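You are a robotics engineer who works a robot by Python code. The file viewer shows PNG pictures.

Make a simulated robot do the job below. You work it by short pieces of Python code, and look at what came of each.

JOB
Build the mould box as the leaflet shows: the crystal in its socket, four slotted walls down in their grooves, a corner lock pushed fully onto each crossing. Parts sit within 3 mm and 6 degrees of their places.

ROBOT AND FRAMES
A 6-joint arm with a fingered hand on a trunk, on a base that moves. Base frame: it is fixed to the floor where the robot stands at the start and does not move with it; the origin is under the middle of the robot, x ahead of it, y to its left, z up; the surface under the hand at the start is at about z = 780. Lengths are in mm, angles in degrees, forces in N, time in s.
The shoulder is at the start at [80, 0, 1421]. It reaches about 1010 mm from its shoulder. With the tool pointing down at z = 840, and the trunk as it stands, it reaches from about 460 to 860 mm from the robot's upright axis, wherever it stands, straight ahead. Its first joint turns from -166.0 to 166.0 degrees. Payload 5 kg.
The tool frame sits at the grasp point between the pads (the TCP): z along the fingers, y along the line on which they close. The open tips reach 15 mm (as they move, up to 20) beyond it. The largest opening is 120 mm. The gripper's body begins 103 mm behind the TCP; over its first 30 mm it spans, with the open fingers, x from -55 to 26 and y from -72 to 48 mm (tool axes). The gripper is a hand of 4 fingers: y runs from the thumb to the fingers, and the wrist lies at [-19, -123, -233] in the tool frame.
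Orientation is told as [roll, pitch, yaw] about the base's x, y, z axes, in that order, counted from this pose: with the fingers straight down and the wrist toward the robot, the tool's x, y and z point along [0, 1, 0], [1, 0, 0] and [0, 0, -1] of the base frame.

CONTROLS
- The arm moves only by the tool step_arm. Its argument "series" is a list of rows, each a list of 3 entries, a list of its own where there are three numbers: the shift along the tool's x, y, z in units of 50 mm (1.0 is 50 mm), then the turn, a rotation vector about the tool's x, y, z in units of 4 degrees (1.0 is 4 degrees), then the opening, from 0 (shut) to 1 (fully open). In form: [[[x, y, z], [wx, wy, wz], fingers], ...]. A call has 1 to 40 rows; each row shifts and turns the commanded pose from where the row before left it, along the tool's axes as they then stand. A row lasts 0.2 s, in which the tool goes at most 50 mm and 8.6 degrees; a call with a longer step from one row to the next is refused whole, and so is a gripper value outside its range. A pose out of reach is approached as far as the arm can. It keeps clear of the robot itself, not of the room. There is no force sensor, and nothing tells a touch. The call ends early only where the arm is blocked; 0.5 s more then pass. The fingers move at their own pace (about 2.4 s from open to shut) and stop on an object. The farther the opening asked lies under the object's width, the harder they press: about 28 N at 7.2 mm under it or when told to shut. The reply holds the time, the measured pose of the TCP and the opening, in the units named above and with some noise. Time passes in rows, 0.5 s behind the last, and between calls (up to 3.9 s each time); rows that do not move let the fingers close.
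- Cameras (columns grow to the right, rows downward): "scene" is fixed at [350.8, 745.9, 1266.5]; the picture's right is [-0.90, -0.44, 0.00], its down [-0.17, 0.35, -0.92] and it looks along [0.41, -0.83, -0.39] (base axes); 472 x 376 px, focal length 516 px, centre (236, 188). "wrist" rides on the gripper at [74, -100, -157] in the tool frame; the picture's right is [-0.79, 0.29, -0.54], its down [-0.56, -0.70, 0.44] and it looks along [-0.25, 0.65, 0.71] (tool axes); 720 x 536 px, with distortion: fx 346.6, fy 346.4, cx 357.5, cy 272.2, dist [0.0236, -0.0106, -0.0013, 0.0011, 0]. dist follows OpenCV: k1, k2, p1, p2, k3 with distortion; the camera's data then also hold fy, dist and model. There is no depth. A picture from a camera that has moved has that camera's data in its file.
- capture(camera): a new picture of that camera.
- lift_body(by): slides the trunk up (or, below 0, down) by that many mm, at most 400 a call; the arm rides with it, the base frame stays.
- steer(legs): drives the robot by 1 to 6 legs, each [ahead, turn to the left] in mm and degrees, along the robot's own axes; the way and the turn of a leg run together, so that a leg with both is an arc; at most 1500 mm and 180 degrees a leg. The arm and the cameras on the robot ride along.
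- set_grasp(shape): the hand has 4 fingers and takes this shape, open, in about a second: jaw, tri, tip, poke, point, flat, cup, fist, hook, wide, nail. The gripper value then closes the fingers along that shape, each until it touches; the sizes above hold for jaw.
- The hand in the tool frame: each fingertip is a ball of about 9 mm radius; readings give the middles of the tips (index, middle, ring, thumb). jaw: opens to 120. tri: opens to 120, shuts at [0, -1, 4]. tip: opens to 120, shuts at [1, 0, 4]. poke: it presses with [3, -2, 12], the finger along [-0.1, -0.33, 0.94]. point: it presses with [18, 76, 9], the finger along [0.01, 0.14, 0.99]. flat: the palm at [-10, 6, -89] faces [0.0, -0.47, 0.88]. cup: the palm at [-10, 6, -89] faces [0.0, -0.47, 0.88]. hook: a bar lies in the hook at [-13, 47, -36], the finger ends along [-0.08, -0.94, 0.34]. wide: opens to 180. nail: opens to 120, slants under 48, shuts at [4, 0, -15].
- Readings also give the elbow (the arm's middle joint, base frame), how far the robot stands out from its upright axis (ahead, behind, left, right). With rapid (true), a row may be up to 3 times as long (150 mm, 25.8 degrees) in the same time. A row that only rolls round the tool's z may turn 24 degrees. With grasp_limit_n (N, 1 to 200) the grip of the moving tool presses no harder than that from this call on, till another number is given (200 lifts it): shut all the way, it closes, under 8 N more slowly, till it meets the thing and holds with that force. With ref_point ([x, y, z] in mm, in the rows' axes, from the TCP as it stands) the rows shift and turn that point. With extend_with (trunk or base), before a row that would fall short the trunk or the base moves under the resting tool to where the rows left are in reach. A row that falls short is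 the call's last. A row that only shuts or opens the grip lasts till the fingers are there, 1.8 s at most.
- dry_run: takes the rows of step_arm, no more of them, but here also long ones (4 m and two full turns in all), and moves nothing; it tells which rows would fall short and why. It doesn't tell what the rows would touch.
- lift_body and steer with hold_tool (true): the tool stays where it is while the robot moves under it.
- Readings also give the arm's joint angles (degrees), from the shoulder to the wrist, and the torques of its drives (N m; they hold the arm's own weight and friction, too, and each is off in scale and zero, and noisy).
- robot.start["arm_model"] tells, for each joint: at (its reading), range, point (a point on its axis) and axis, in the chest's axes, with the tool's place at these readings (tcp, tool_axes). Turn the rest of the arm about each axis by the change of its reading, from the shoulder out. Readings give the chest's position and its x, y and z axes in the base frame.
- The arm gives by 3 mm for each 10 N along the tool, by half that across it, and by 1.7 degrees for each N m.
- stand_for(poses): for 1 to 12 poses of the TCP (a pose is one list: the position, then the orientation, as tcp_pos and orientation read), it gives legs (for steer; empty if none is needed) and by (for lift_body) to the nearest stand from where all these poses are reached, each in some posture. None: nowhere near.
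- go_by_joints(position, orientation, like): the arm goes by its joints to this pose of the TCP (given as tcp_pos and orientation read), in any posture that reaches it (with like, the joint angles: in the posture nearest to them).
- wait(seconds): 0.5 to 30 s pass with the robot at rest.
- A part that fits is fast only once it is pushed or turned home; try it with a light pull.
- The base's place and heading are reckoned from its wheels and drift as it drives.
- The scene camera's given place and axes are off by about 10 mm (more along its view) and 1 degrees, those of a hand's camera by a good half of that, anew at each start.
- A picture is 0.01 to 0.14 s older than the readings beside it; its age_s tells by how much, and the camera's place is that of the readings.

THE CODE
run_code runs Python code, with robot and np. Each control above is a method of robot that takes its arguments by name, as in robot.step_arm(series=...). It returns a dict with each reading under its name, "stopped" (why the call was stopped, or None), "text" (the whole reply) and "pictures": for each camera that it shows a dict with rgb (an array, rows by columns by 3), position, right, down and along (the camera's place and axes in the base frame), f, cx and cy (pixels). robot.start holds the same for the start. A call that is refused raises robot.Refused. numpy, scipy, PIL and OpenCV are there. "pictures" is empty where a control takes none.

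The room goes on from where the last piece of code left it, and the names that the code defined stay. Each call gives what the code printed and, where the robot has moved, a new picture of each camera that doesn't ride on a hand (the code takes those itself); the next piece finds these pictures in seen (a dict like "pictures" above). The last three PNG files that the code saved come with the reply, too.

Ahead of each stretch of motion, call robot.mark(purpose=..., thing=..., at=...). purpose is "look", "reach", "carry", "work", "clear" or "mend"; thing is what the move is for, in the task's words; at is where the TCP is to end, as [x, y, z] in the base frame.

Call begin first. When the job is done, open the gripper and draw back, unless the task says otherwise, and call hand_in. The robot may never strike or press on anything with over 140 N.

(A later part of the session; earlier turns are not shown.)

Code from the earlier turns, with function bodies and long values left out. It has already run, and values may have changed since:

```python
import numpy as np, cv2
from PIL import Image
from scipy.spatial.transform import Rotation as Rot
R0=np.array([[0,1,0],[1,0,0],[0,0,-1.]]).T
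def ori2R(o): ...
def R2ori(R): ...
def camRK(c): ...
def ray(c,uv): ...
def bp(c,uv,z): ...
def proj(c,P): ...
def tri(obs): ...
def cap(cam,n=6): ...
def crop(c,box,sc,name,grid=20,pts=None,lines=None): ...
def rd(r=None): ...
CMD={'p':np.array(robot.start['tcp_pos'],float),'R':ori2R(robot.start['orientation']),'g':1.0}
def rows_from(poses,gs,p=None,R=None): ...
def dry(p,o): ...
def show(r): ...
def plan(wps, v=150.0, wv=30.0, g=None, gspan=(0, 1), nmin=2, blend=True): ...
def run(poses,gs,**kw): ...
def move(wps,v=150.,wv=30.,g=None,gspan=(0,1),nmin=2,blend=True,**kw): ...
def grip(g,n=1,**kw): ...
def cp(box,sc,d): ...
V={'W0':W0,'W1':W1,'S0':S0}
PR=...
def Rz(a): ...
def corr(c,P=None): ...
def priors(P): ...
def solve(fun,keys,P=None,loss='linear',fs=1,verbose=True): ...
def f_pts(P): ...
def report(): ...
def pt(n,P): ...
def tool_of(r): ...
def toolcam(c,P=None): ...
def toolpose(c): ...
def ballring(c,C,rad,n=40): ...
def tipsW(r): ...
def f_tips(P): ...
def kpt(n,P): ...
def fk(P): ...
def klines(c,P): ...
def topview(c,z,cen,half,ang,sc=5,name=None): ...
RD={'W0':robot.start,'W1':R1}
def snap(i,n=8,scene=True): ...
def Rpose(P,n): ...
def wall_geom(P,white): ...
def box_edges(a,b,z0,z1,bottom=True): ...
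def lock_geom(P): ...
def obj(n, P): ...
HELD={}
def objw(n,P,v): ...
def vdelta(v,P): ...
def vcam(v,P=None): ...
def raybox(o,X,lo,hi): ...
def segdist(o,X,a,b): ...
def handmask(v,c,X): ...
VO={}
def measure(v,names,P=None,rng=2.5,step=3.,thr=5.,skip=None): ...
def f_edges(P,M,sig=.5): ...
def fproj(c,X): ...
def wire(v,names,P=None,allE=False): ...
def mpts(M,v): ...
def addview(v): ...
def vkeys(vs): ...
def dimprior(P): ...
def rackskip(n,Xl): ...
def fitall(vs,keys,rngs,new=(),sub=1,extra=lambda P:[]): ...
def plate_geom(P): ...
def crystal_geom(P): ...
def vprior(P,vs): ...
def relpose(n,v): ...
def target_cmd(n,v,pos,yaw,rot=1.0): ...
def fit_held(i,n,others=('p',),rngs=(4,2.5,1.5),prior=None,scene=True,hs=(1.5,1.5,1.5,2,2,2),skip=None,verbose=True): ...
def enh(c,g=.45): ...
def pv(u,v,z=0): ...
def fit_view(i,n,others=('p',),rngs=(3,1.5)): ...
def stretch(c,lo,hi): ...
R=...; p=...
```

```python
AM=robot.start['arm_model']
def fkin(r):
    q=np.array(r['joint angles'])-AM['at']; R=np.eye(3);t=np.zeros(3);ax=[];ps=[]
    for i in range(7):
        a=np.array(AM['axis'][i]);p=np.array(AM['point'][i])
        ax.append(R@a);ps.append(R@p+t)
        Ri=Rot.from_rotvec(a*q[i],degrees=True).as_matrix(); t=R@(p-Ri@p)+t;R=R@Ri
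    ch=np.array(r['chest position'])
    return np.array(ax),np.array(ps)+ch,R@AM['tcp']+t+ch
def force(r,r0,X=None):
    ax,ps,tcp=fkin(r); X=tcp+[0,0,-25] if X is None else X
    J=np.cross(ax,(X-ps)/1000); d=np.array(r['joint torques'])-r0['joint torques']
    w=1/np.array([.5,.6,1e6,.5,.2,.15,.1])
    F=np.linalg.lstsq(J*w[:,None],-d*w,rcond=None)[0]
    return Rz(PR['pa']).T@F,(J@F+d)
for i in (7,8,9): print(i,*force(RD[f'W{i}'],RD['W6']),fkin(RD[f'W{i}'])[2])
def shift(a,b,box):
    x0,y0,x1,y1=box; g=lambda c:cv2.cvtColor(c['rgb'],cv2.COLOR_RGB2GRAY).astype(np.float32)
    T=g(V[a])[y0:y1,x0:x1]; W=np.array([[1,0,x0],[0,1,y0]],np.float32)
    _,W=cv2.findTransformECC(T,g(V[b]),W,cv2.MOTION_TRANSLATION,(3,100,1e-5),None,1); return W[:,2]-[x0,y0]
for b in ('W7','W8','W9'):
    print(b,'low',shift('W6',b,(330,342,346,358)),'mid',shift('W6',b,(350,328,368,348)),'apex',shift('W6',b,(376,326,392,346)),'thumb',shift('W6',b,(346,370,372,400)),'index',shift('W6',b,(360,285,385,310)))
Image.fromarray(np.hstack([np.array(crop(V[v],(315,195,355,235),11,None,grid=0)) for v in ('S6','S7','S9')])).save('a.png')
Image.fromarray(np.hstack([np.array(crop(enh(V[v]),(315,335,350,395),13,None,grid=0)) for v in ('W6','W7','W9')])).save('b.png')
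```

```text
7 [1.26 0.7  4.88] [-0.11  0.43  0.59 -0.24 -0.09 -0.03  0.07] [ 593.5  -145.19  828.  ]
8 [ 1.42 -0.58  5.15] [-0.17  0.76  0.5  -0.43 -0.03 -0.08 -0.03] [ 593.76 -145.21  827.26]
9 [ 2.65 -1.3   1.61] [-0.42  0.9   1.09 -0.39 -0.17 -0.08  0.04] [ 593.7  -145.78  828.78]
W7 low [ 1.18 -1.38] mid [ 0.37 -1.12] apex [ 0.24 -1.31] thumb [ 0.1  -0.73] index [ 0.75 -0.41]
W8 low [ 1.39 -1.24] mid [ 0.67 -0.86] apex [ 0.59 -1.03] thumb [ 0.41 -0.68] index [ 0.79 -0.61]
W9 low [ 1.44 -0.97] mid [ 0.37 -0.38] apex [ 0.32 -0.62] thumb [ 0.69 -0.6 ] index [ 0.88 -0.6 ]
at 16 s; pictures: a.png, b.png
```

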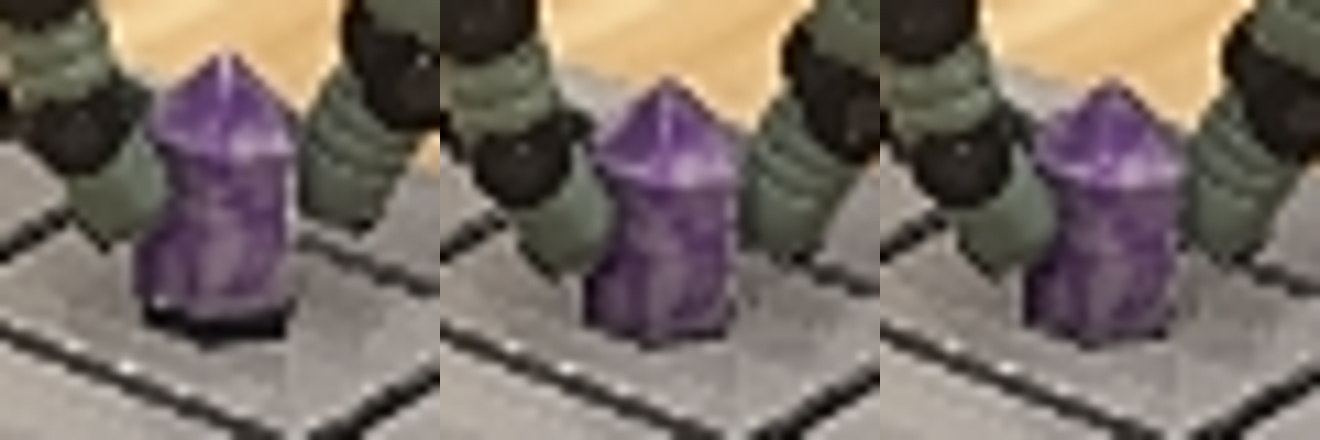

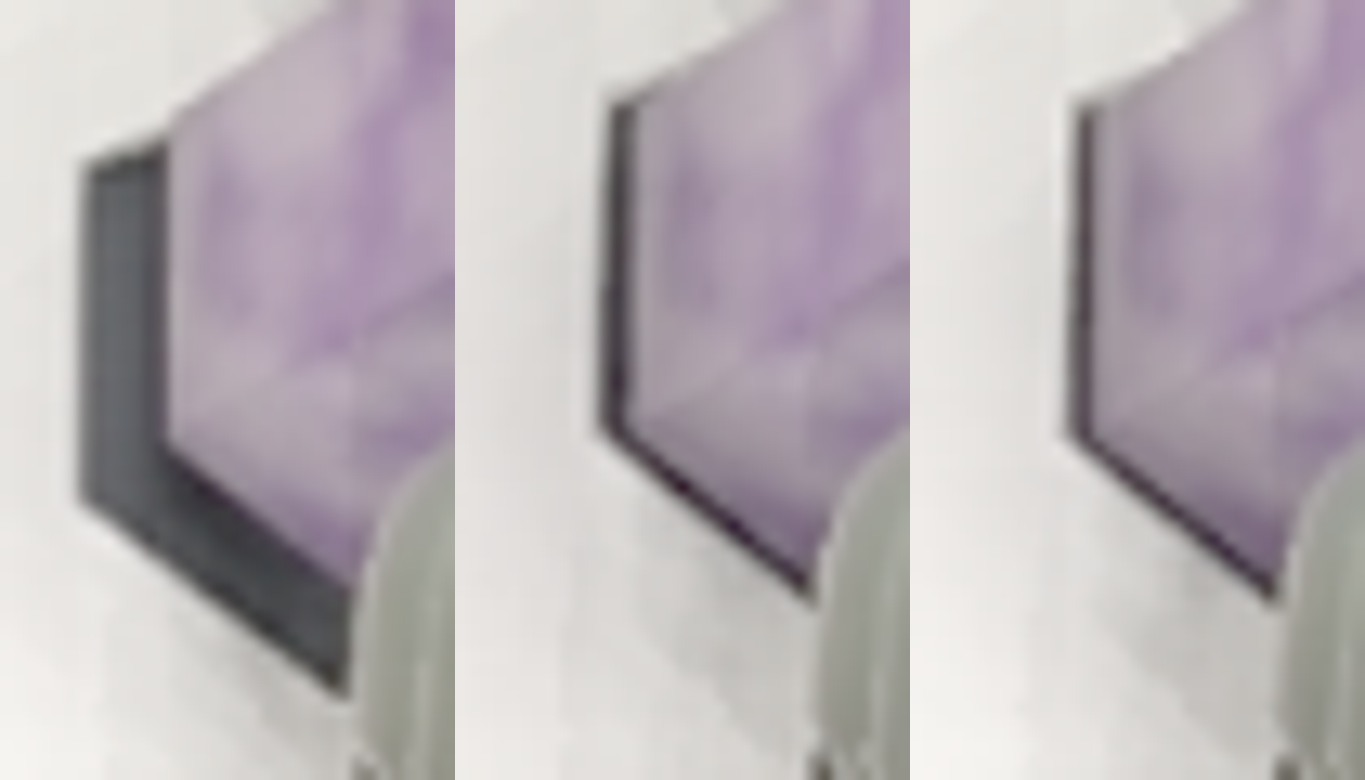

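```python
p=CMD['p'];R=CMD['R']
r=run([(p+pv(0,0,1.8),R)],[0])
c=snap(10)
fit_view(10,'k1')
b='W10';print(b,'low',shift('W6',b,(330,342,346,358)),'mid',shift('W6',b,(350,328,368,348)),'apex',shift('W6',b,(376,326,392,346)),'thumb',shift('W6',b,(346,370,372,400)),'index',shift('W6',b,(360,285,385,310)))
print(force(r,RD['W6']))
Image.fromarray(np.hstack([np.array(crop(enh(V[v]),(315,335,350,395),13,None,grid=0)) for v in ('W7','W9','W10')])).save('b.png')
```

```text
t 16.5 tcp [593.6, -144.1, 828.8] ori [0.1, -1.7, 20.9] w 17.8 stopped None
  cmd [ 593.04 -143.13  828.62] [ 0.37 -1.54 20.81] tips [[11.3, 16.5, 5.2], [-10.9, 13.0, 4.5], [-32.9, -5.0, -77.9], [0.6, -21.9, 3.4]]
  q [27.7, 10.2, 0.0, 91.6, 29.1, -75.9, -49.1] tau [-1.15, 17.46, -2.13, 9.11, 1.17, 1.0, -0.12]
mount [  72.98  -99.68 -158.1 ]
rms 0.43 511 W10_0=-0.48(0.04) W10_1=0.47(0.05) W10_2=-0.43(0.06) W10_3=0.11(0.06) W10_4=0.02(0.05) W10_5=0.02(0.03)
in plate frame [-1.72  0.34  0.64] [-0.08  0.05 60.31]
W10 low [ 0.59 -1.51] mid [ 0.11 -1.3 ] apex [-0.05 -0.54] thumb [-0.58 -0.75] index [ 1.1  -1.02]
(array([ 0.83,  0.15, -0.66]), array([-0.17,  0.79,  0.3 , -0.46, -0.09, -0.06,  0.05]))
at 17 s; pictures: scene, b.png
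```

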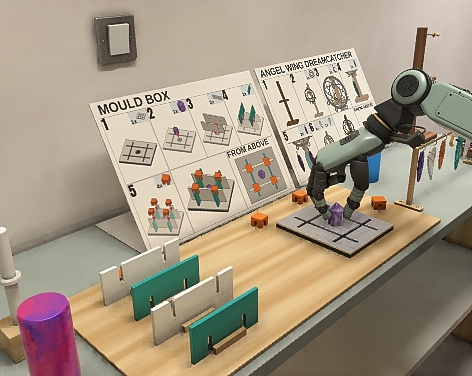

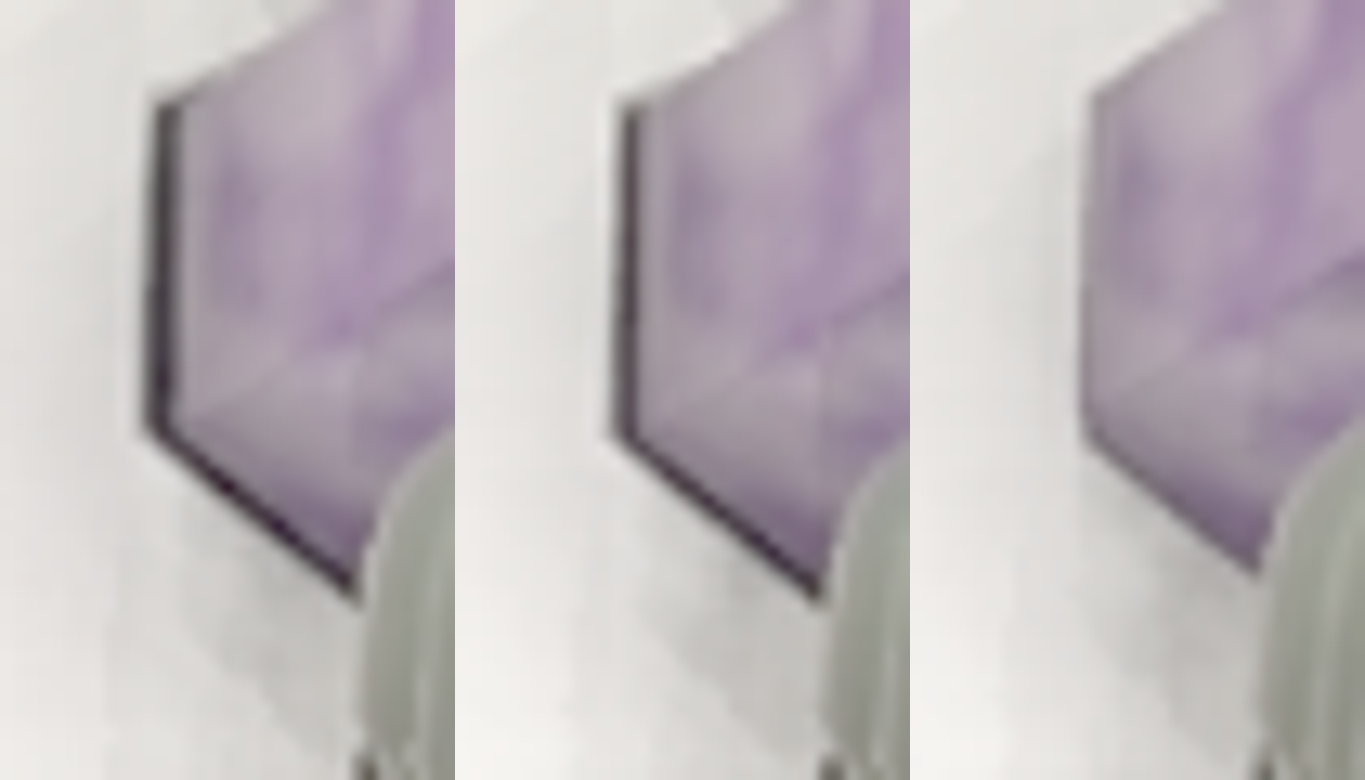

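```python
p=CMD['p'];R=CMD['R']
r=run([(p+pv(.3,-.3,-.6),R),(p+pv(.3,-.3,-1.6),R),(p+pv(.3,-.3,-2.6),R),(p+pv(.3,-.3,-3.6),R),(p+pv(.3,-.3,-4.6),R)],[0]*5)
c=snap(11)
fit_view(11,'k1')
b='W11';print(b,'low',shift('W6',b,(330,342,346,358)),'mid',shift('W6',b,(350,328,368,348)),'apex',shift('W6',b,(376,326,392,346)))
print(force(r,RD['W6']))
Image.fromarray(np.hstack([np.array(crop(enh(V[v]),(315,335,350,395),13,None,grid=0)) for v in ('W7','W10','W11')])).save('b.png')
```

```text
t 18.0 tcp [592.8, -145.9, 828.2] ori [0.2, -1.9, 20.9] w 16.6 stopped None
  cmd [ 593.23 -143.51  824.02] [ 0.37 -1.54 20.81] tips [[12.2, 16.1, 5.5], [-12.0, 12.5, 3.6], [-32.9, -5.0, -77.9], [0.6, -21.9, 3.4]]
  q [27.8, 10.3, 0.0, 91.2, 29.2, -75.6, -49.3] tau [-1.32, 14.02, -1.65, 7.76, 0.69, 0.81, -0.25]
mount [  72.19  -99.46 -157.13]
rms 1.13 430 W11_0=0.46(0.07) W11_1=1.85(0.06) W11_2=0.55(0.13) W11_3=-1.28(0.11) W11_4=0.21(0.07) W11_5=-0.48(0.04)
in plate frame [-0.14 -1.87  0.3 ] [-1.17  0.97 59.65]
W11 low [ 0.79 -1.22] mid [ 1.02 -0.74] apex [ 1.13 -0.44]
(array([ 0.33, -0.06,  4.6 ]), array([-0.24, -0.18,  0.78,  0.26, -0.07,  0.01, -0.01]))
at 18 s; pictures: scene, b.png
```

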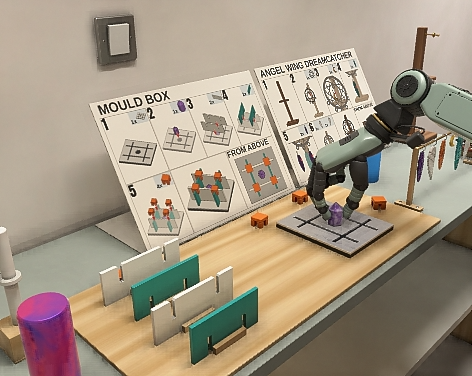

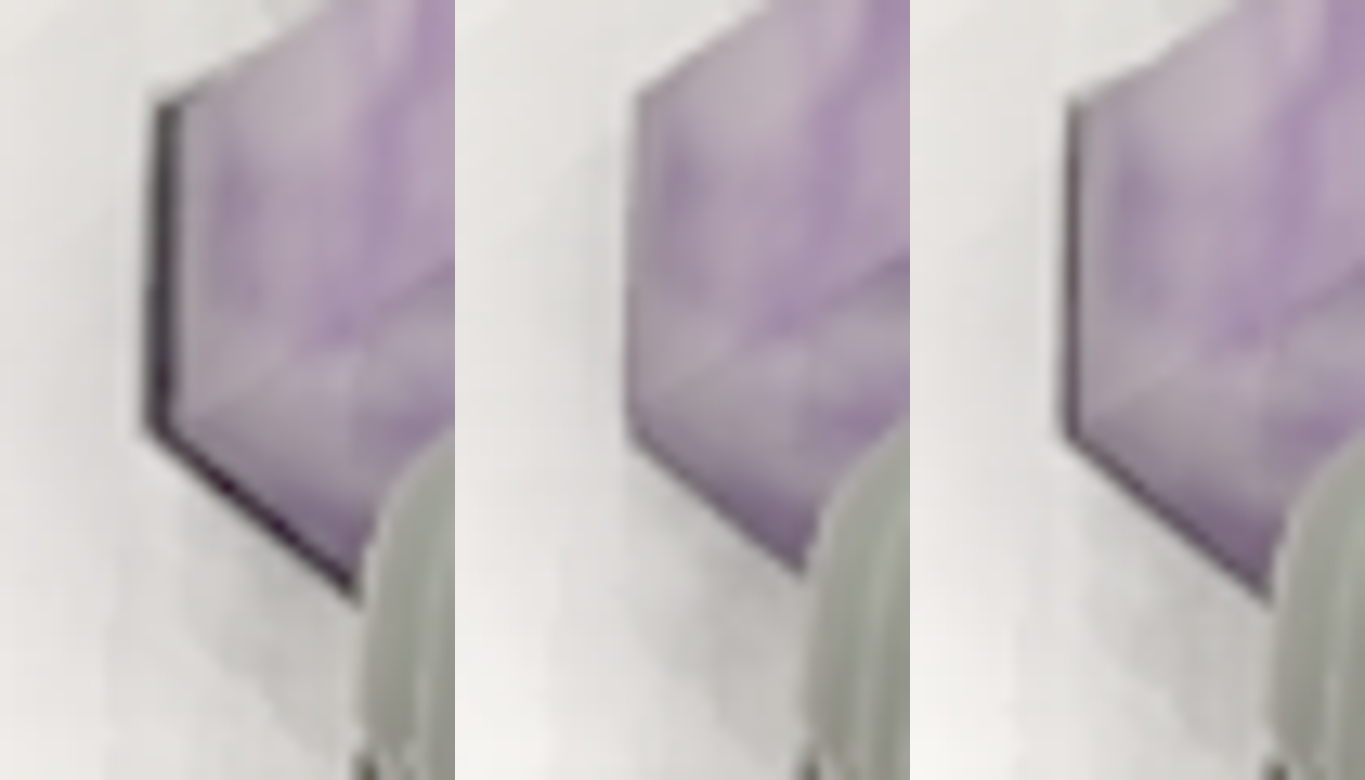

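```python
for k in range(6): PR[f'W11_{k}']=0.
fit_view(11,'k1',rngs=(6,4,2,1.5))
zt=PR['z0']+PR['ph']
ims=[topview(vcam(v),zt,(PR['px'],PR['py']),22,PR['pa'],11) for v in ('W5','W6','W7','W9','W10','W11')]
def hexov(im,r,sc=11):
    im=(255*(im/255.)**.6).astype(np.uint8); n=im.shape[0]/2
    P_=np.array([[n-r*np.sin(a)*sc,n-r*np.cos(a)*sc] for a in np.arange(7)*np.pi/3])
    for p in P_: cv2.circle(im,(int(p[0]),int(p[1])),2,(255,0,0),-1)
    return im
Image.fromarray(np.vstack([np.hstack([hexov(i,15.5) for i in ims[:3]]),np.hstack([hexov(i,15.5) for i in ims[3:]])])).save('a.png')
def profile(v,ang,half=4):
    a=np.radians(ang); n=np.array([np.cos(a),np.sin(a),0]);t=np.array([-n[1],n[0],0]); d=np.arange(10,17.1,.5)
    Pw=np.array([[pv(*(n*x+t*y)) for y in np.linspace(-half,half,9)] for x in d]).reshape(-1,3)+[PR['px'],PR['py'],zt]
    m=proj(vcam(v),Pw).reshape(len(d),9,2).astype(np.float32)
    return cv2.remap(V[v]['rgb'],m[...,0],m[...,1],cv2.INTER_CUBIC).mean((1,2)).round().astype(int)
print(np.arange(10,17.1,.5))
for v in ('W5','W6','W7','W9','W10','W11'):
    for a in ((90,150,210,270) if v=='W5' else (150,210)): print(v,a,profile(v,a))
crop(V['W2'],(480,100,600,175),11,'b.png')
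```

```text
rms 0.52 517 W11_0=1.08(0.04) W11_1=2.75(0.05) W11_2=-0.03(0.06) W11_3=0.15(0.07) W11_4=0.14(0.06) W11_5=0.13(0.03)
in plate frame [-0.01 -0.22 -0.25] [-0.15 -0.03 60.26]
[10.  10.5 11.  11.5 12.  12.5 13.  13.5 14.  14.5 15.  15.5 16.  16.5 17. ]
W5 90 [ 40  39  39  38  36  29  34  93 180 209 204 202 203 204 205]
W5 150 [ 49  50  51  53  53  49  45  69 139 205 224 220 216 217 217]
W5 210 [ 43  43  42  43  44  40  35  67 148 199 200 196 196 198 198]
W5 270 [ 35  33  32  31  29  26  40  94 146 157 152 151 152 152 151]
W6 150 [ 21  23  29  33  35  36  34  44 101 175 195 197 195 198 199]
W6 210 [ 13  13  14  16  18  17  14  34 105 156 158 160 166 174 179]
W7 150 [ 84  85  89  95  80  41  15  21  77 148 175 177 174 178 180]
W7 210 [ 76  70  67  63  61  46  15  27  92 132 136 137 141 145 150]
W9 150 [ 84  82  84  90  89  72  30  27  89 169 187 183 184 187 190]
W9 210 [ 77  71  67  62  60  49  19  31  95 136 140 141 144 147 151]
W10 150 [ 99  95  92  90  86  86  87  86  86 134 174 169 168 172 179]
W10 210 [ 85  82  77  71  67  64  56  56  86 113 118 120 124 129 135]
W11 150 [ 91  88  86  88  93  97  77  34  84 158 188 179 180 182 184]
W11 210 [ 82  76  70  67  62  59  43  37  86 133 138 138 142 145 148]
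at 18 s; pictures: a.png, b.png
```

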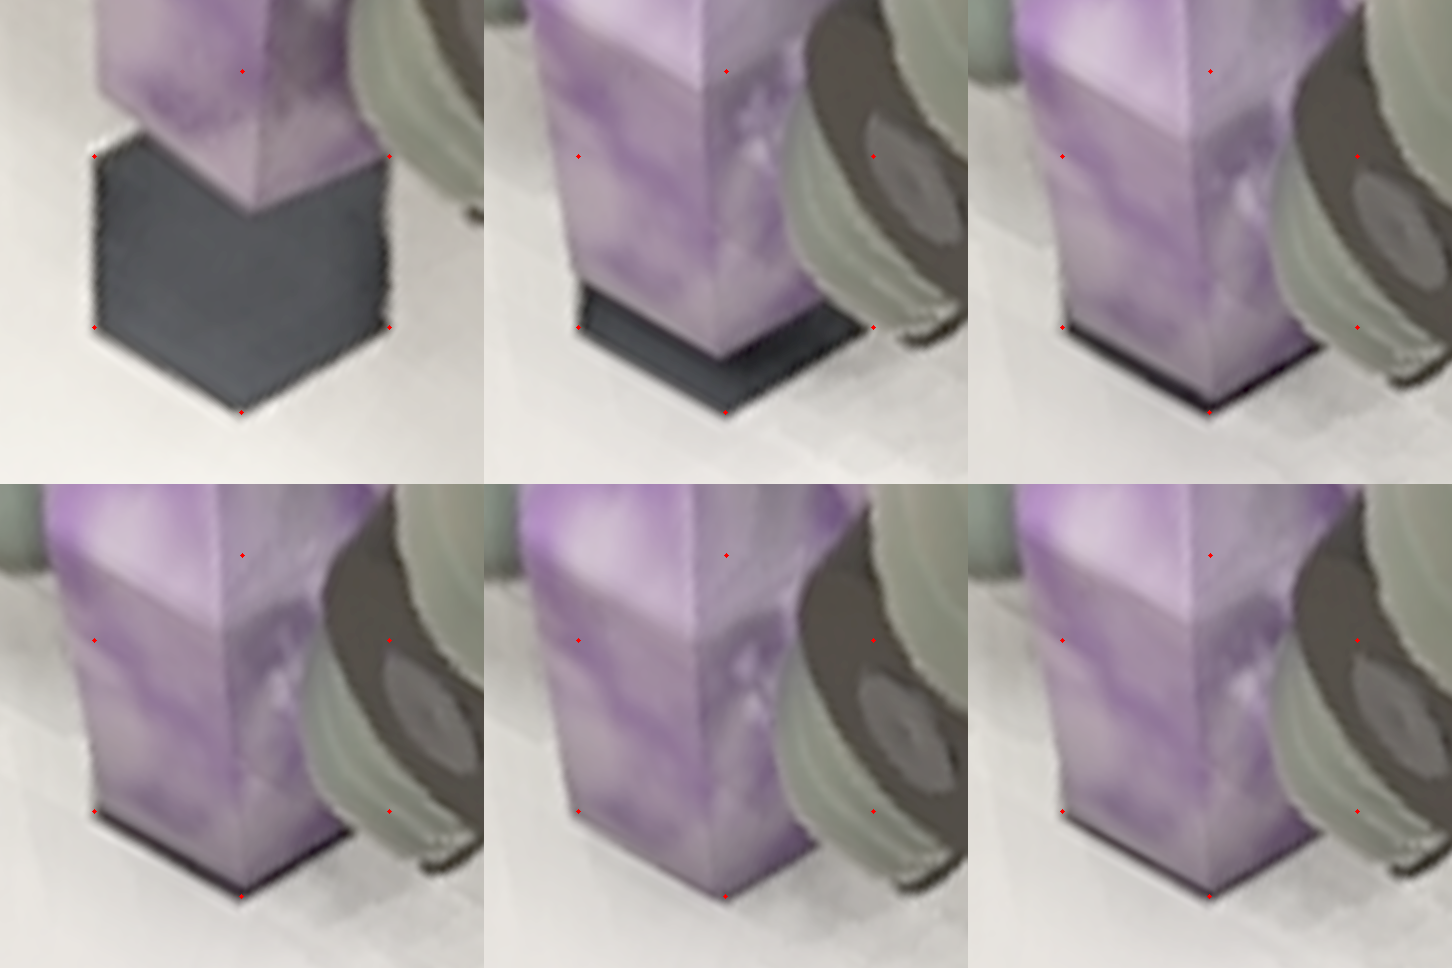

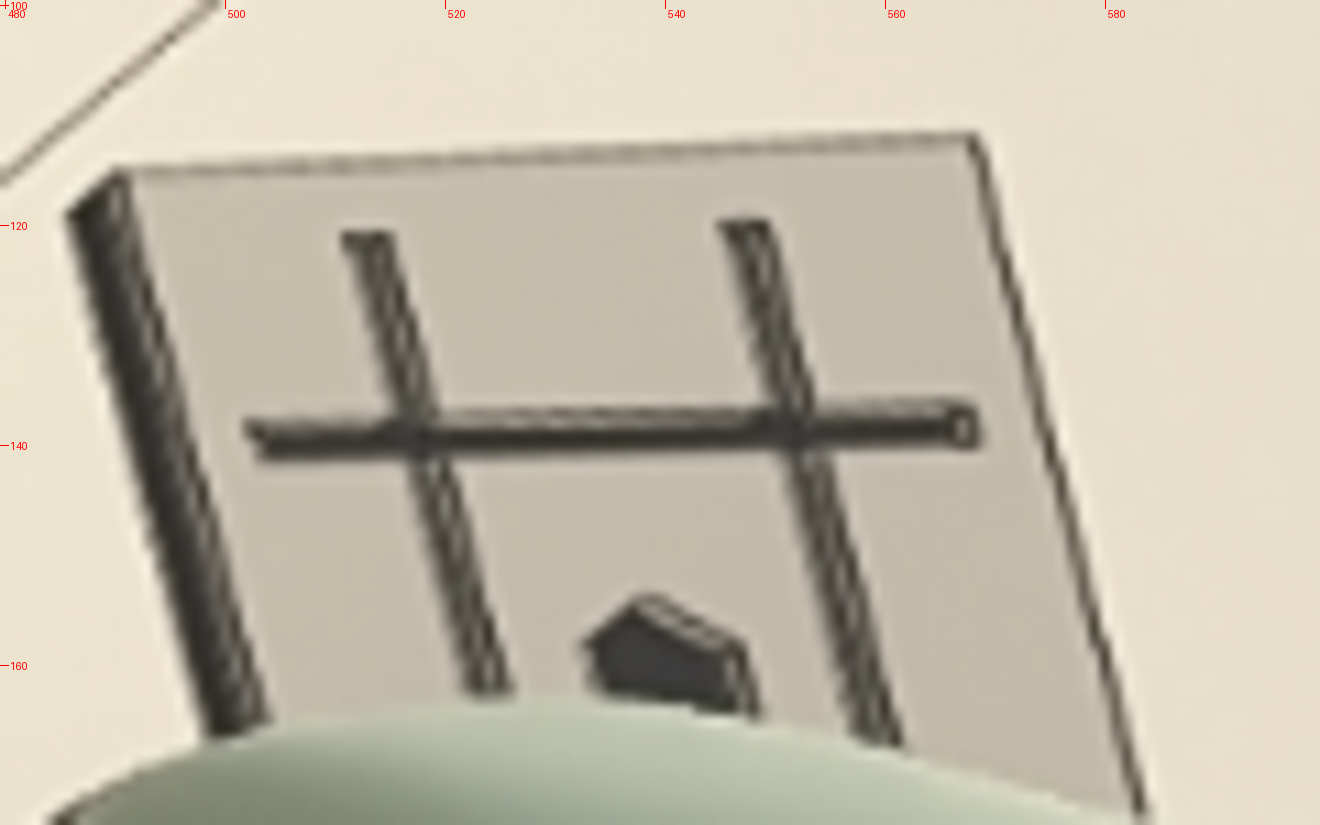

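```python
p=CMD['p'];R=CMD['R']
r=run([(p+pv(*d),R) for d in [(-.4,0,1.2),(-.9,0.1,1.5),(-1.4,.1,1.5),(-1.8,.1,1.2),(-1.6,.1,0),(-1.2,.1,-1)]],[0]*6)
c=snap(12)
def fit_view(i,n,others=('p',),rngs=(6,4,2,1.5)):
    w=f'W{i}'; addview(w); HELD[w]={n}; HELD[f'S{i}']={n}; VO[w]=list(others)+[n]; VO[f'S{i}']=VO[w]
    for rng in rngs:
        M=measure(w,list(others),rng=rng,step=2.5)
        solve(lambda P:np.r_[f_edges(P,M,.5),vprior(P,[w])],vkeys([w]),loss='soft_l1',verbose=rng==rngs[-1])
    print('in plate frame',*relpose(n,w))
fit_view(12,'k1')
print(force(r,RD['W6']))
for a in (150,210): print(a,profile('W12',a))
Image.fromarray(np.hstack([hexov(topview(vcam(v),zt,(PR['px'],PR['py']),22,PR['pa'],11),15.5) for v in ('W11','W12')])).save('a.png')
```

```text
t 19.4 tcp [593.0, -145.7, 827.5] ori [0.1, -2.0, 20.8] w 16.3 stopped None
  cmd [ 592.12 -143.04  823.02] [ 0.37 -1.54 20.81] tips [[12.2, 16.1, 5.5], [-11.6, 12.6, 3.9], [-32.9, -5.0, -77.9], [-2.0, -21.8, 2.9]]
  q [27.7, 10.1, 0.0, 91.4, 29.2, -75.5, -49.3] tau [-1.52, 12.98, -1.93, 5.71, 0.85, 0.48, -0.29]
mount [  74.5   -98.98 -158.22]
rms 0.49 511 W12_0=0.46(0.04) W12_1=0.37(0.04) W12_2=-0.21(0.06) W12_3=0.07(0.06) W12_4=0.04(0.05) W12_5=0.16(0.03)
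in plate frame [-1.13 -0.17 -0.29] [-0.28 -0.07 60.22]
(array([ 0.19, -1.28,  7.81]), array([ 0.2 ,  0.49,  0.5 , -0.45,  0.12, -0.06, -0.08]))
150 [ 94  91  88  85  84  88  89  83  99 167 186 181 180 183 185]
210 [ 87  83  79  75  69  62  56  52  78 113 121 123 127 133 138]
at 19 s; pictures: scene, a.png
```

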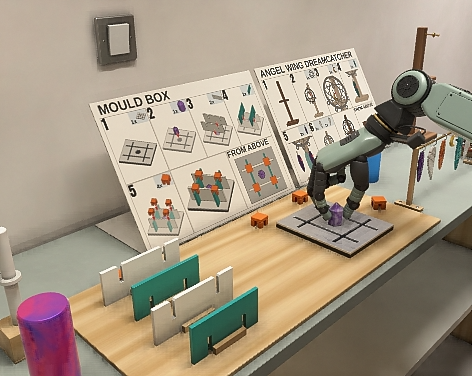

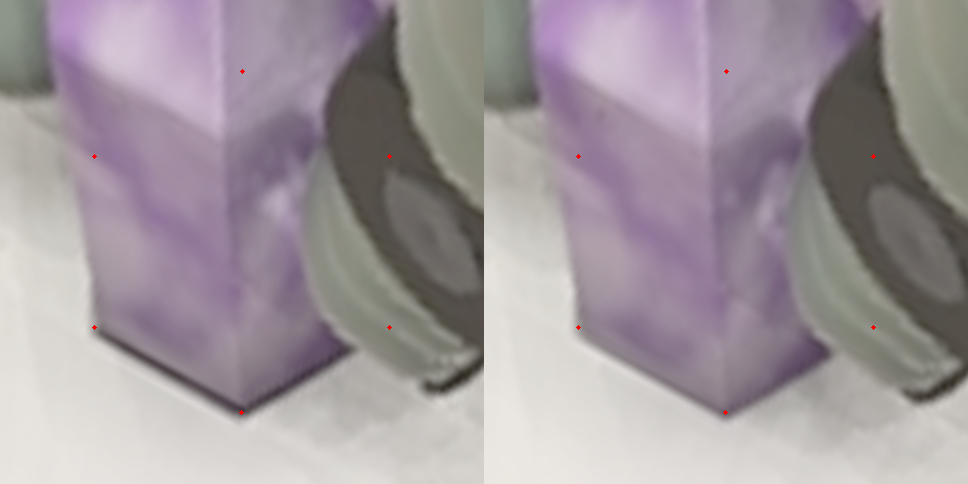

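```python
def shift2(a,b,box,up=1):
    x0,y0,x1,y1=box; g=lambda c:cv2.resize(c['rgb'][...,1].astype(np.float32),None,fx=up,fy=up,interpolation=cv2.INTER_CUBIC)
    T=g(V[a])[y0*up:y1*up,x0*up:x1*up]; W=np.array([[1,0,x0*up],[0,1,y0*up]],np.float32)
    _,W=cv2.findTransformECC(T,g(V[b]),W,cv2.MOTION_TRANSLATION,(3,200,1e-6),None,1); return W[:,2]/up-[x0,y0]
_,_,Rk,tk=objw('k1',PR,'W7'); X0=tk+[0,0,36]
for i in (8,9,10,11,12):
    dw=shift2('W7',f'W{i}',(352,324,392,350),2); ds=shift2('S7',f'S{i}',(330,201,341,214),4)
    X,e=tri([(vcam(f'W{i}'),proj(vcam('W7'),X0)[0]+dw),(vcam('S0'),proj(vcam('S0'),X0)[0]+ds)])
    print(i,dw,ds,Rz(PR['pa']).T@(X-X0),np.array(e))
crop(V['W3'],(315,305,410,395),12,'a.png',grid=0)
crop(V['W12'],(315,305,410,395),12,'b.png',grid=0)
```

```text
8 [0.32 0.28] [0.05 0.01] [-0.08 -0.02  0.03] [0.05 0.01]
9 [0.05 0.68] [0.28 0.08] [-0.79  0.19  0.16] [0.01 0.  ]
10 [-0.3   0.35] [0.84 0.13] [-2.26  0.66  0.82] [0.25 0.07]
11 [0.69 0.68] [ 0.2  -0.05] [-0.2  -0.29  0.14] [0.15 0.04]
12 [1.04 0.74] [0.74 0.09] [-1.38 -0.34  0.24] [0.22 0.06]
at 19 s; pictures: a.png, b.png
```

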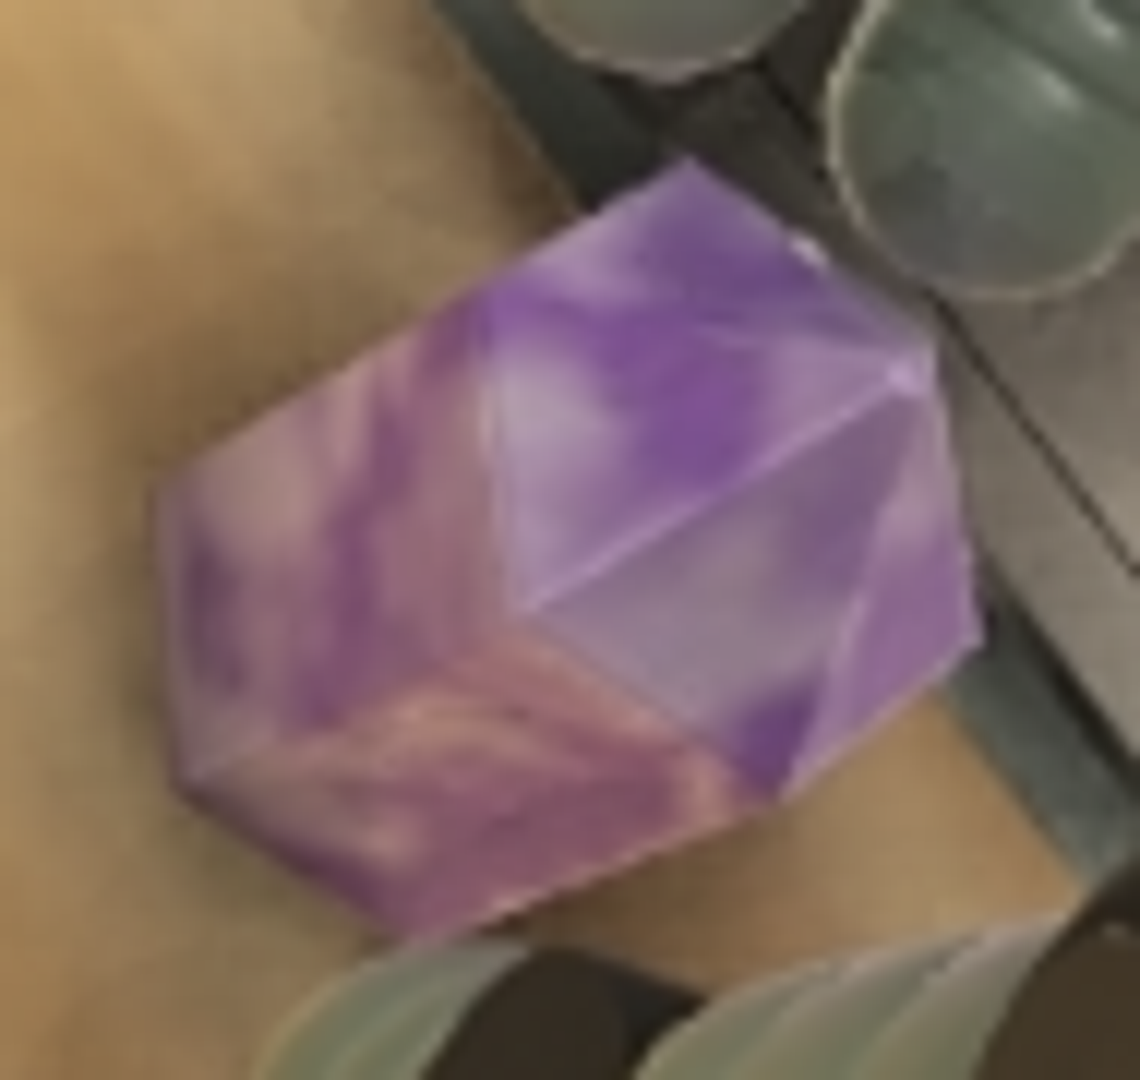

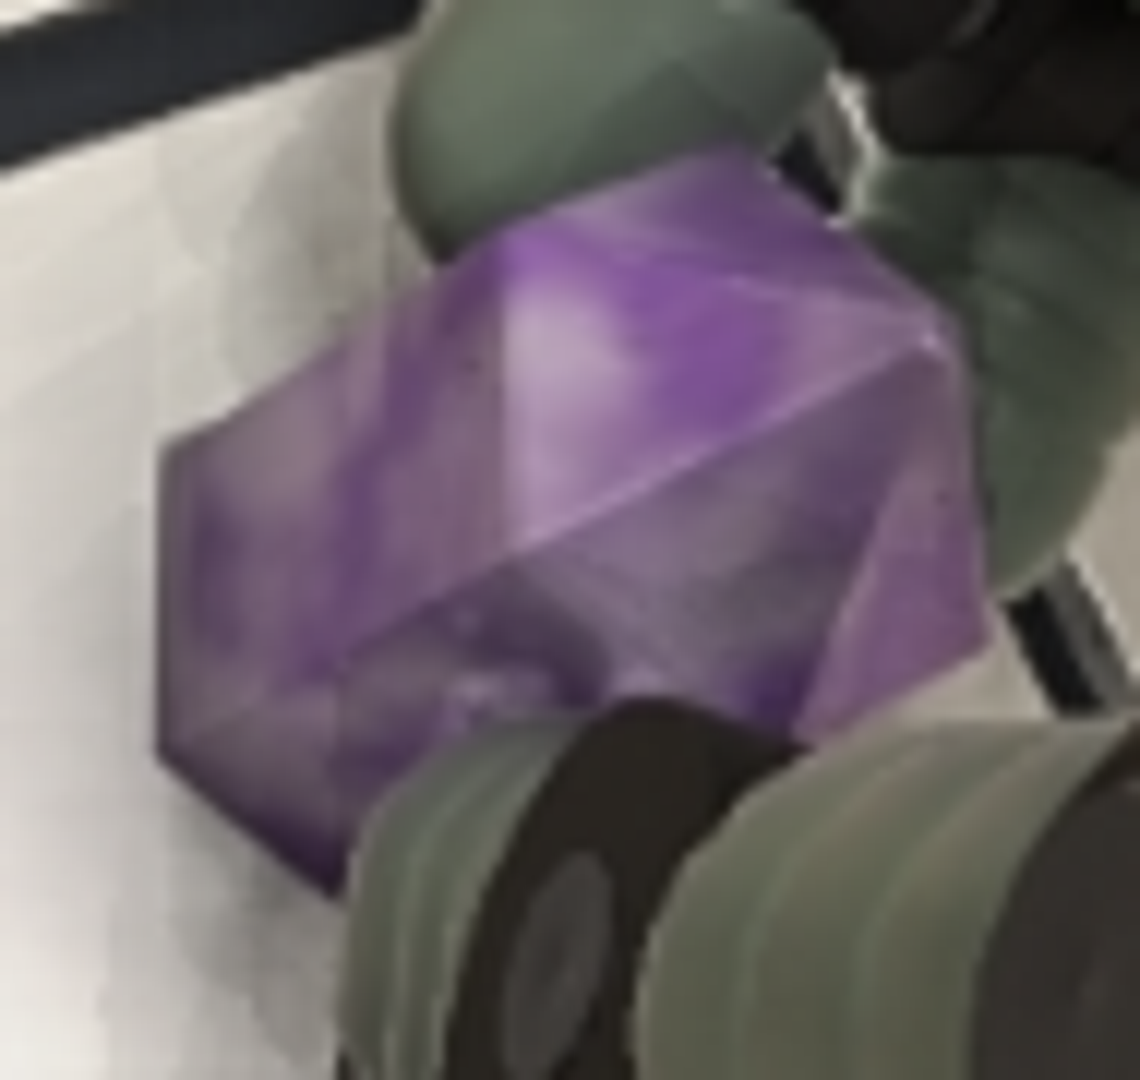

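```python
pc=CMD['p']+pv(.65,.3,0); R=CMD['R']; pc[2]=825.6
path=[]
for i in range(16):
    a=np.radians(100-45*i); rr=.7+.7*i/15
    path.append((pc+pv(rr*np.cos(a),rr*np.sin(a),-.8*i/15),R))
path+=[(pc+pv(0,0,-1.5),R),(pc+pv(0,0,-3),R)]
r=run(path,[0]*len(path))
c=snap(13); fit_view(13,'k1'); print(force(r,RD['W6']))
for a in (150,210): print(a,profile('W13',a))
Image.fromarray(np.hstack([hexov(topview(vcam(v),zt,(PR['px'],PR['py']),22,PR['pa'],11),15.5) for v in ('W12','W13')])).save('a.png')
```

```text
t 23.2 tcp [592.7, -145.5, 827.7] ori [0.2, -1.9, 20.9] w 14.7 stopped None
  cmd [ 592.83 -142.96  822.6 ] [ 0.37 -1.54 20.81] tips [[10.8, 16.4, 5.3], [-11.5, 11.9, 4.6], [-32.9, -5.0, -77.9], [0.0, -21.7, 2.3]]
  q [27.7, 10.2, 0.0, 91.3, 29.1, -75.6, -49.3] tau [-2.01, 13.69, -1.65, 6.05, 0.84, 0.93, -0.26]
mount [  74.3   -99.05 -158.31]
rms 0.51 514 W13_0=0.44(0.04) W13_1=0.92(0.05) W13_2=-0.49(0.06) W13_3=0.16(0.07) W13_4=0.09(0.06) W13_5=0.06(0.03)
in plate frame [-1.6  -0.04 -0.23] [-0.14  0.05 60.27]
(array([-1.68, -1.79,  8.41]), array([-0.06,  0.43,  0.78, -0.26, -0.  , -0.04, -0.02]))
150 [104  99  95  92  88  86  86  90  88  92 122 159 167 165 168]
210 [ 89  88  86  84  80  74  69  64  57  58  86 110 112 114 118]
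at 23 s; pictures: scene, a.png
```

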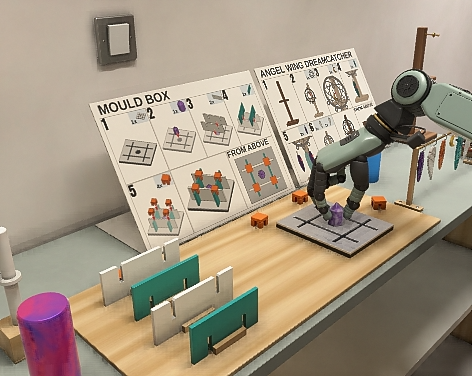

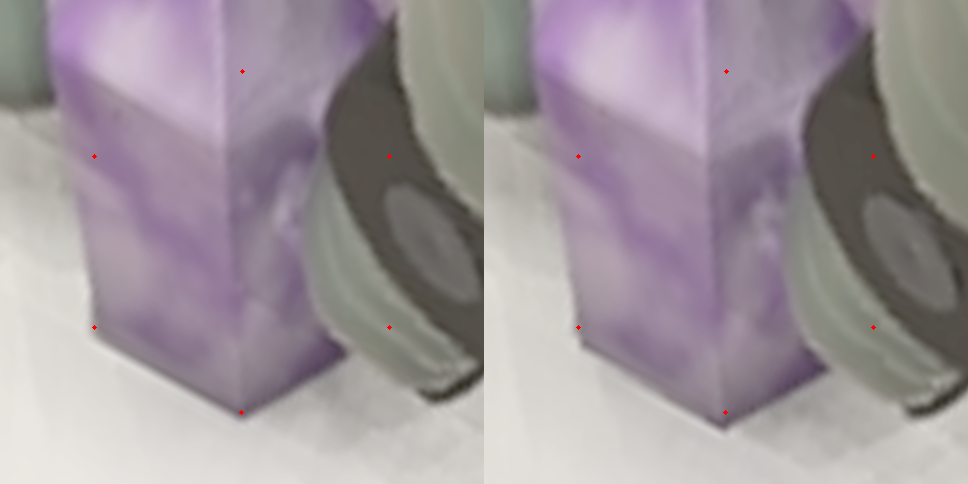

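```python
def cam_top(v,z,cen,ang,half=22,sc=14): return topview(vcam(v),z,cen,half,ang,sc)
def hexline(im,r,sc=14,col=(255,0,0)):
    im=(255*(im/255.)**.7).astype(np.uint8); n=im.shape[0]/2
    P_=np.array([[n-.5-r*np.sin(a)*sc,n-.5-r*np.cos(a)*sc] for a in np.arange(7)*np.pi/3])
    for p in P_: cv2.circle(im,(int(round(p[0])),int(round(p[1]))),3,col,-1)
    return im
a=[hexline(cam_top(v,PR['z0']+z,(PR['kx'],PR['ky']),PR['ka'],20,12),PR['kr'],12) for z in (PR['kh'],0) for v in ('W1','W2','W3')]
Image.fromarray(np.vstack([np.hstack(a[:3]),np.hstack(a[3:])])).save('a.png')
a=[hexline(cam_top(v,zt,(PR['px'],PR['py']),PR['pa'],20,12),15.7,12) for v in ('W1','W5','S0')]
Image.fromarray(np.hstack(a)).save('b.png')
crop(V['W5'],(370,0,630,210),5.5,'c.png',grid=0)
```

```text
at 23 s; pictures: a.png, b.png, c.png
```

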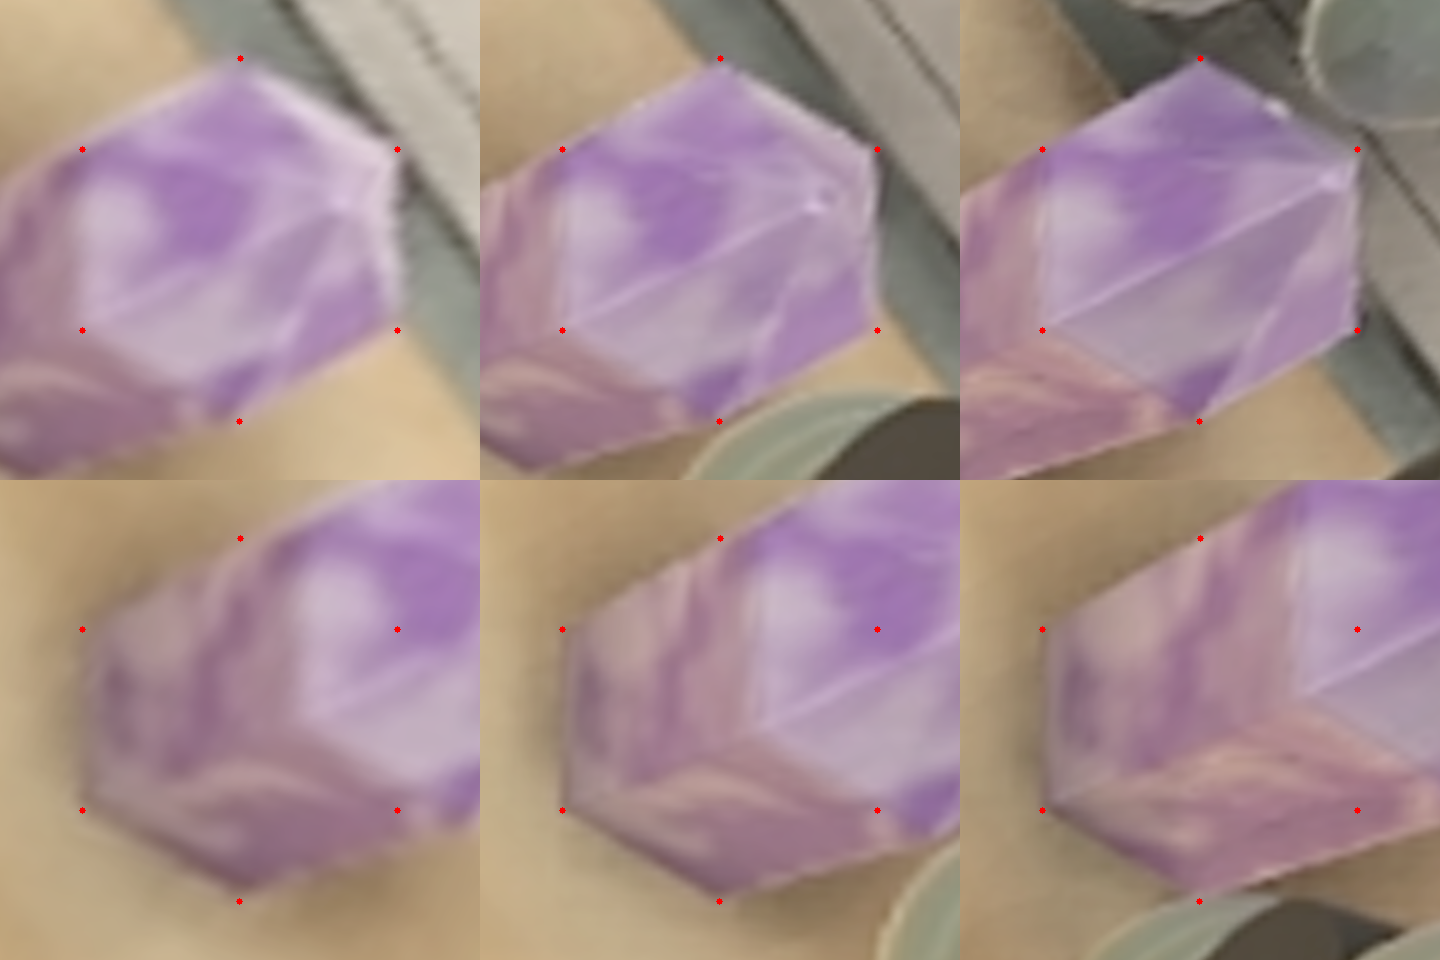

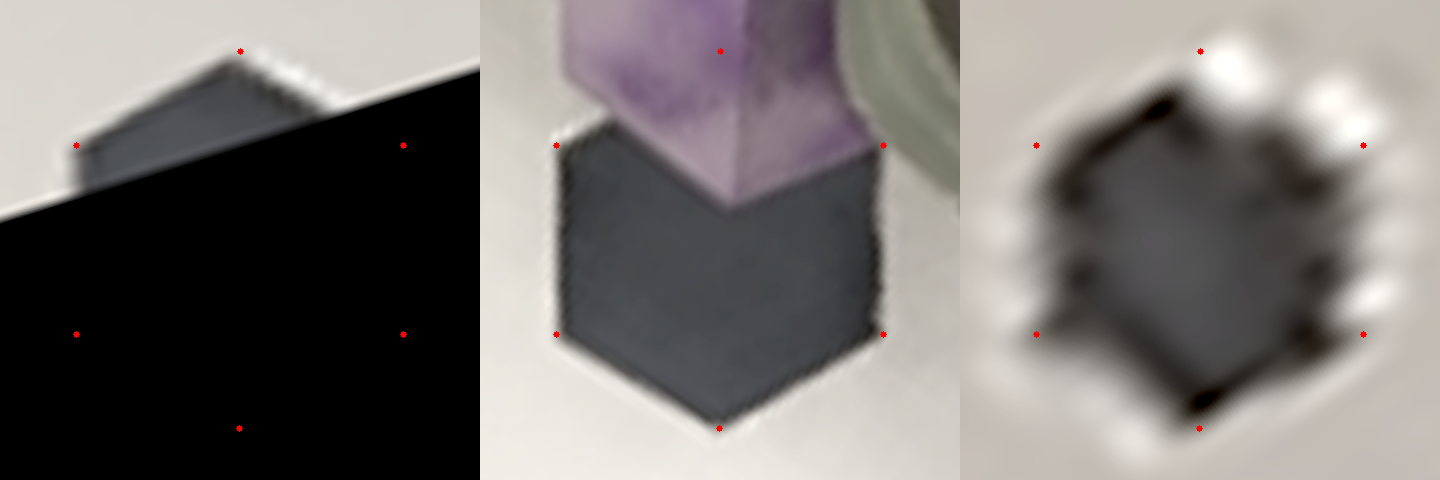

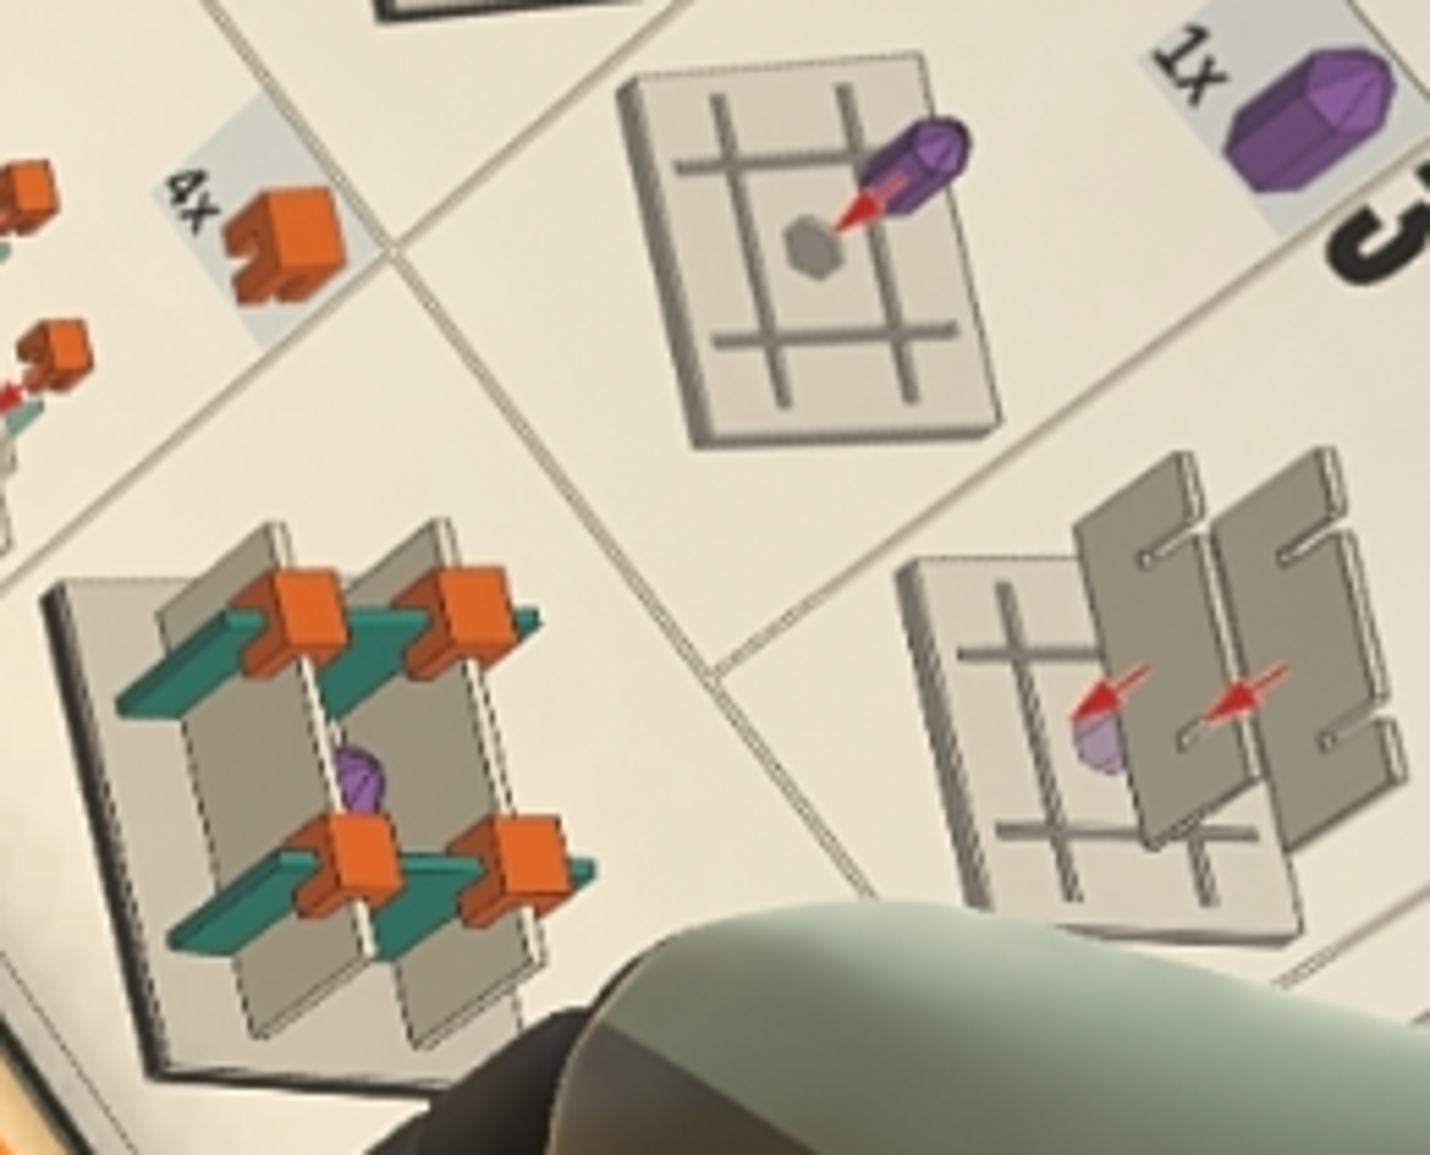

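```python
p0=CMD['p'].copy(); R0c=CMD['R'].copy(); p0[2]=825.8
foot=p0+R0c@R0.T@np.array([PR['k1x'],PR['k1y'],PR['k1z']])
def about(p,R,c,rv,d):
    D=Rot.from_rotvec(pv(*rv),degrees=True).as_matrix(); return c+D@(p-c)+pv(*d),D@R
path=[about(p0,R0c,foot,(0,t,0),(u,0,z)) for t,u,z in [(1.5,-.7,-.3),(3,-.7,-.7),(4,-.4,-1),(4,.3,-1.1),(4,1.,-1.2),(3.5,1.5,-1.5),(2.5,1.5,-2),(1.2,1.3,-2.6),(0,1.0,-3.4)]]
r=run(path,[0]*len(path))
c=snap(14); fit_view(14,'k1'); print(force(r,RD['W6']))
for a in (150,210): print(a,profile('W14',a))
Image.fromarray(np.hstack([hexov(topview(vcam(v),zt,(PR['px'],PR['py']),22,PR['pa'],11),15.5) for v in ('W13','W14')])).save('a.png')
```

```text
t 25.4 tcp [595.4, -144.5, 827.3] ori [0.5, -1.7, 20.8] w 14.9 stopped None
  cmd [ 593.78 -143.27  822.4 ] [ 0.37 -1.54 20.81] tips [[10.8, 14.4, 5.0], [-12.1, 12.1, 5.9], [-32.9, -5.0, -77.9], [0.0, -21.7, 2.3]]
  q [27.7, 10.6, 0.0, 90.7, 29.2, -75.7, -49.1] tau [-2.15, 12.57, -1.98, 6.52, 0.51, 0.51, -0.15]
mount [  73.44 -100.82 -158.13]
rms 0.46 528 W14_0=1.30(0.04) W14_1=0.47(0.04) W14_2=-0.32(0.06) W14_3=0.14(0.06) W14_4=-0.00(0.05) W14_5=0.06(0.03)
in plate frame [ 0.56  0.16 -0.75] [ 0.21  0.02 60.17]
(array([ 0.48, -1.11,  7.44]), array([-0.51,  0.06,  0.45,  0.25, -0.21, -0.  ,  0.06]))
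150 [105 104 101  99  99 102 102  96  93 149 186 181 182 189 193]
210 [ 82  78  71  65  61  58  45  46  95 132 135 137 141 144 148]
at 25 s; pictures: scene, a.png
```

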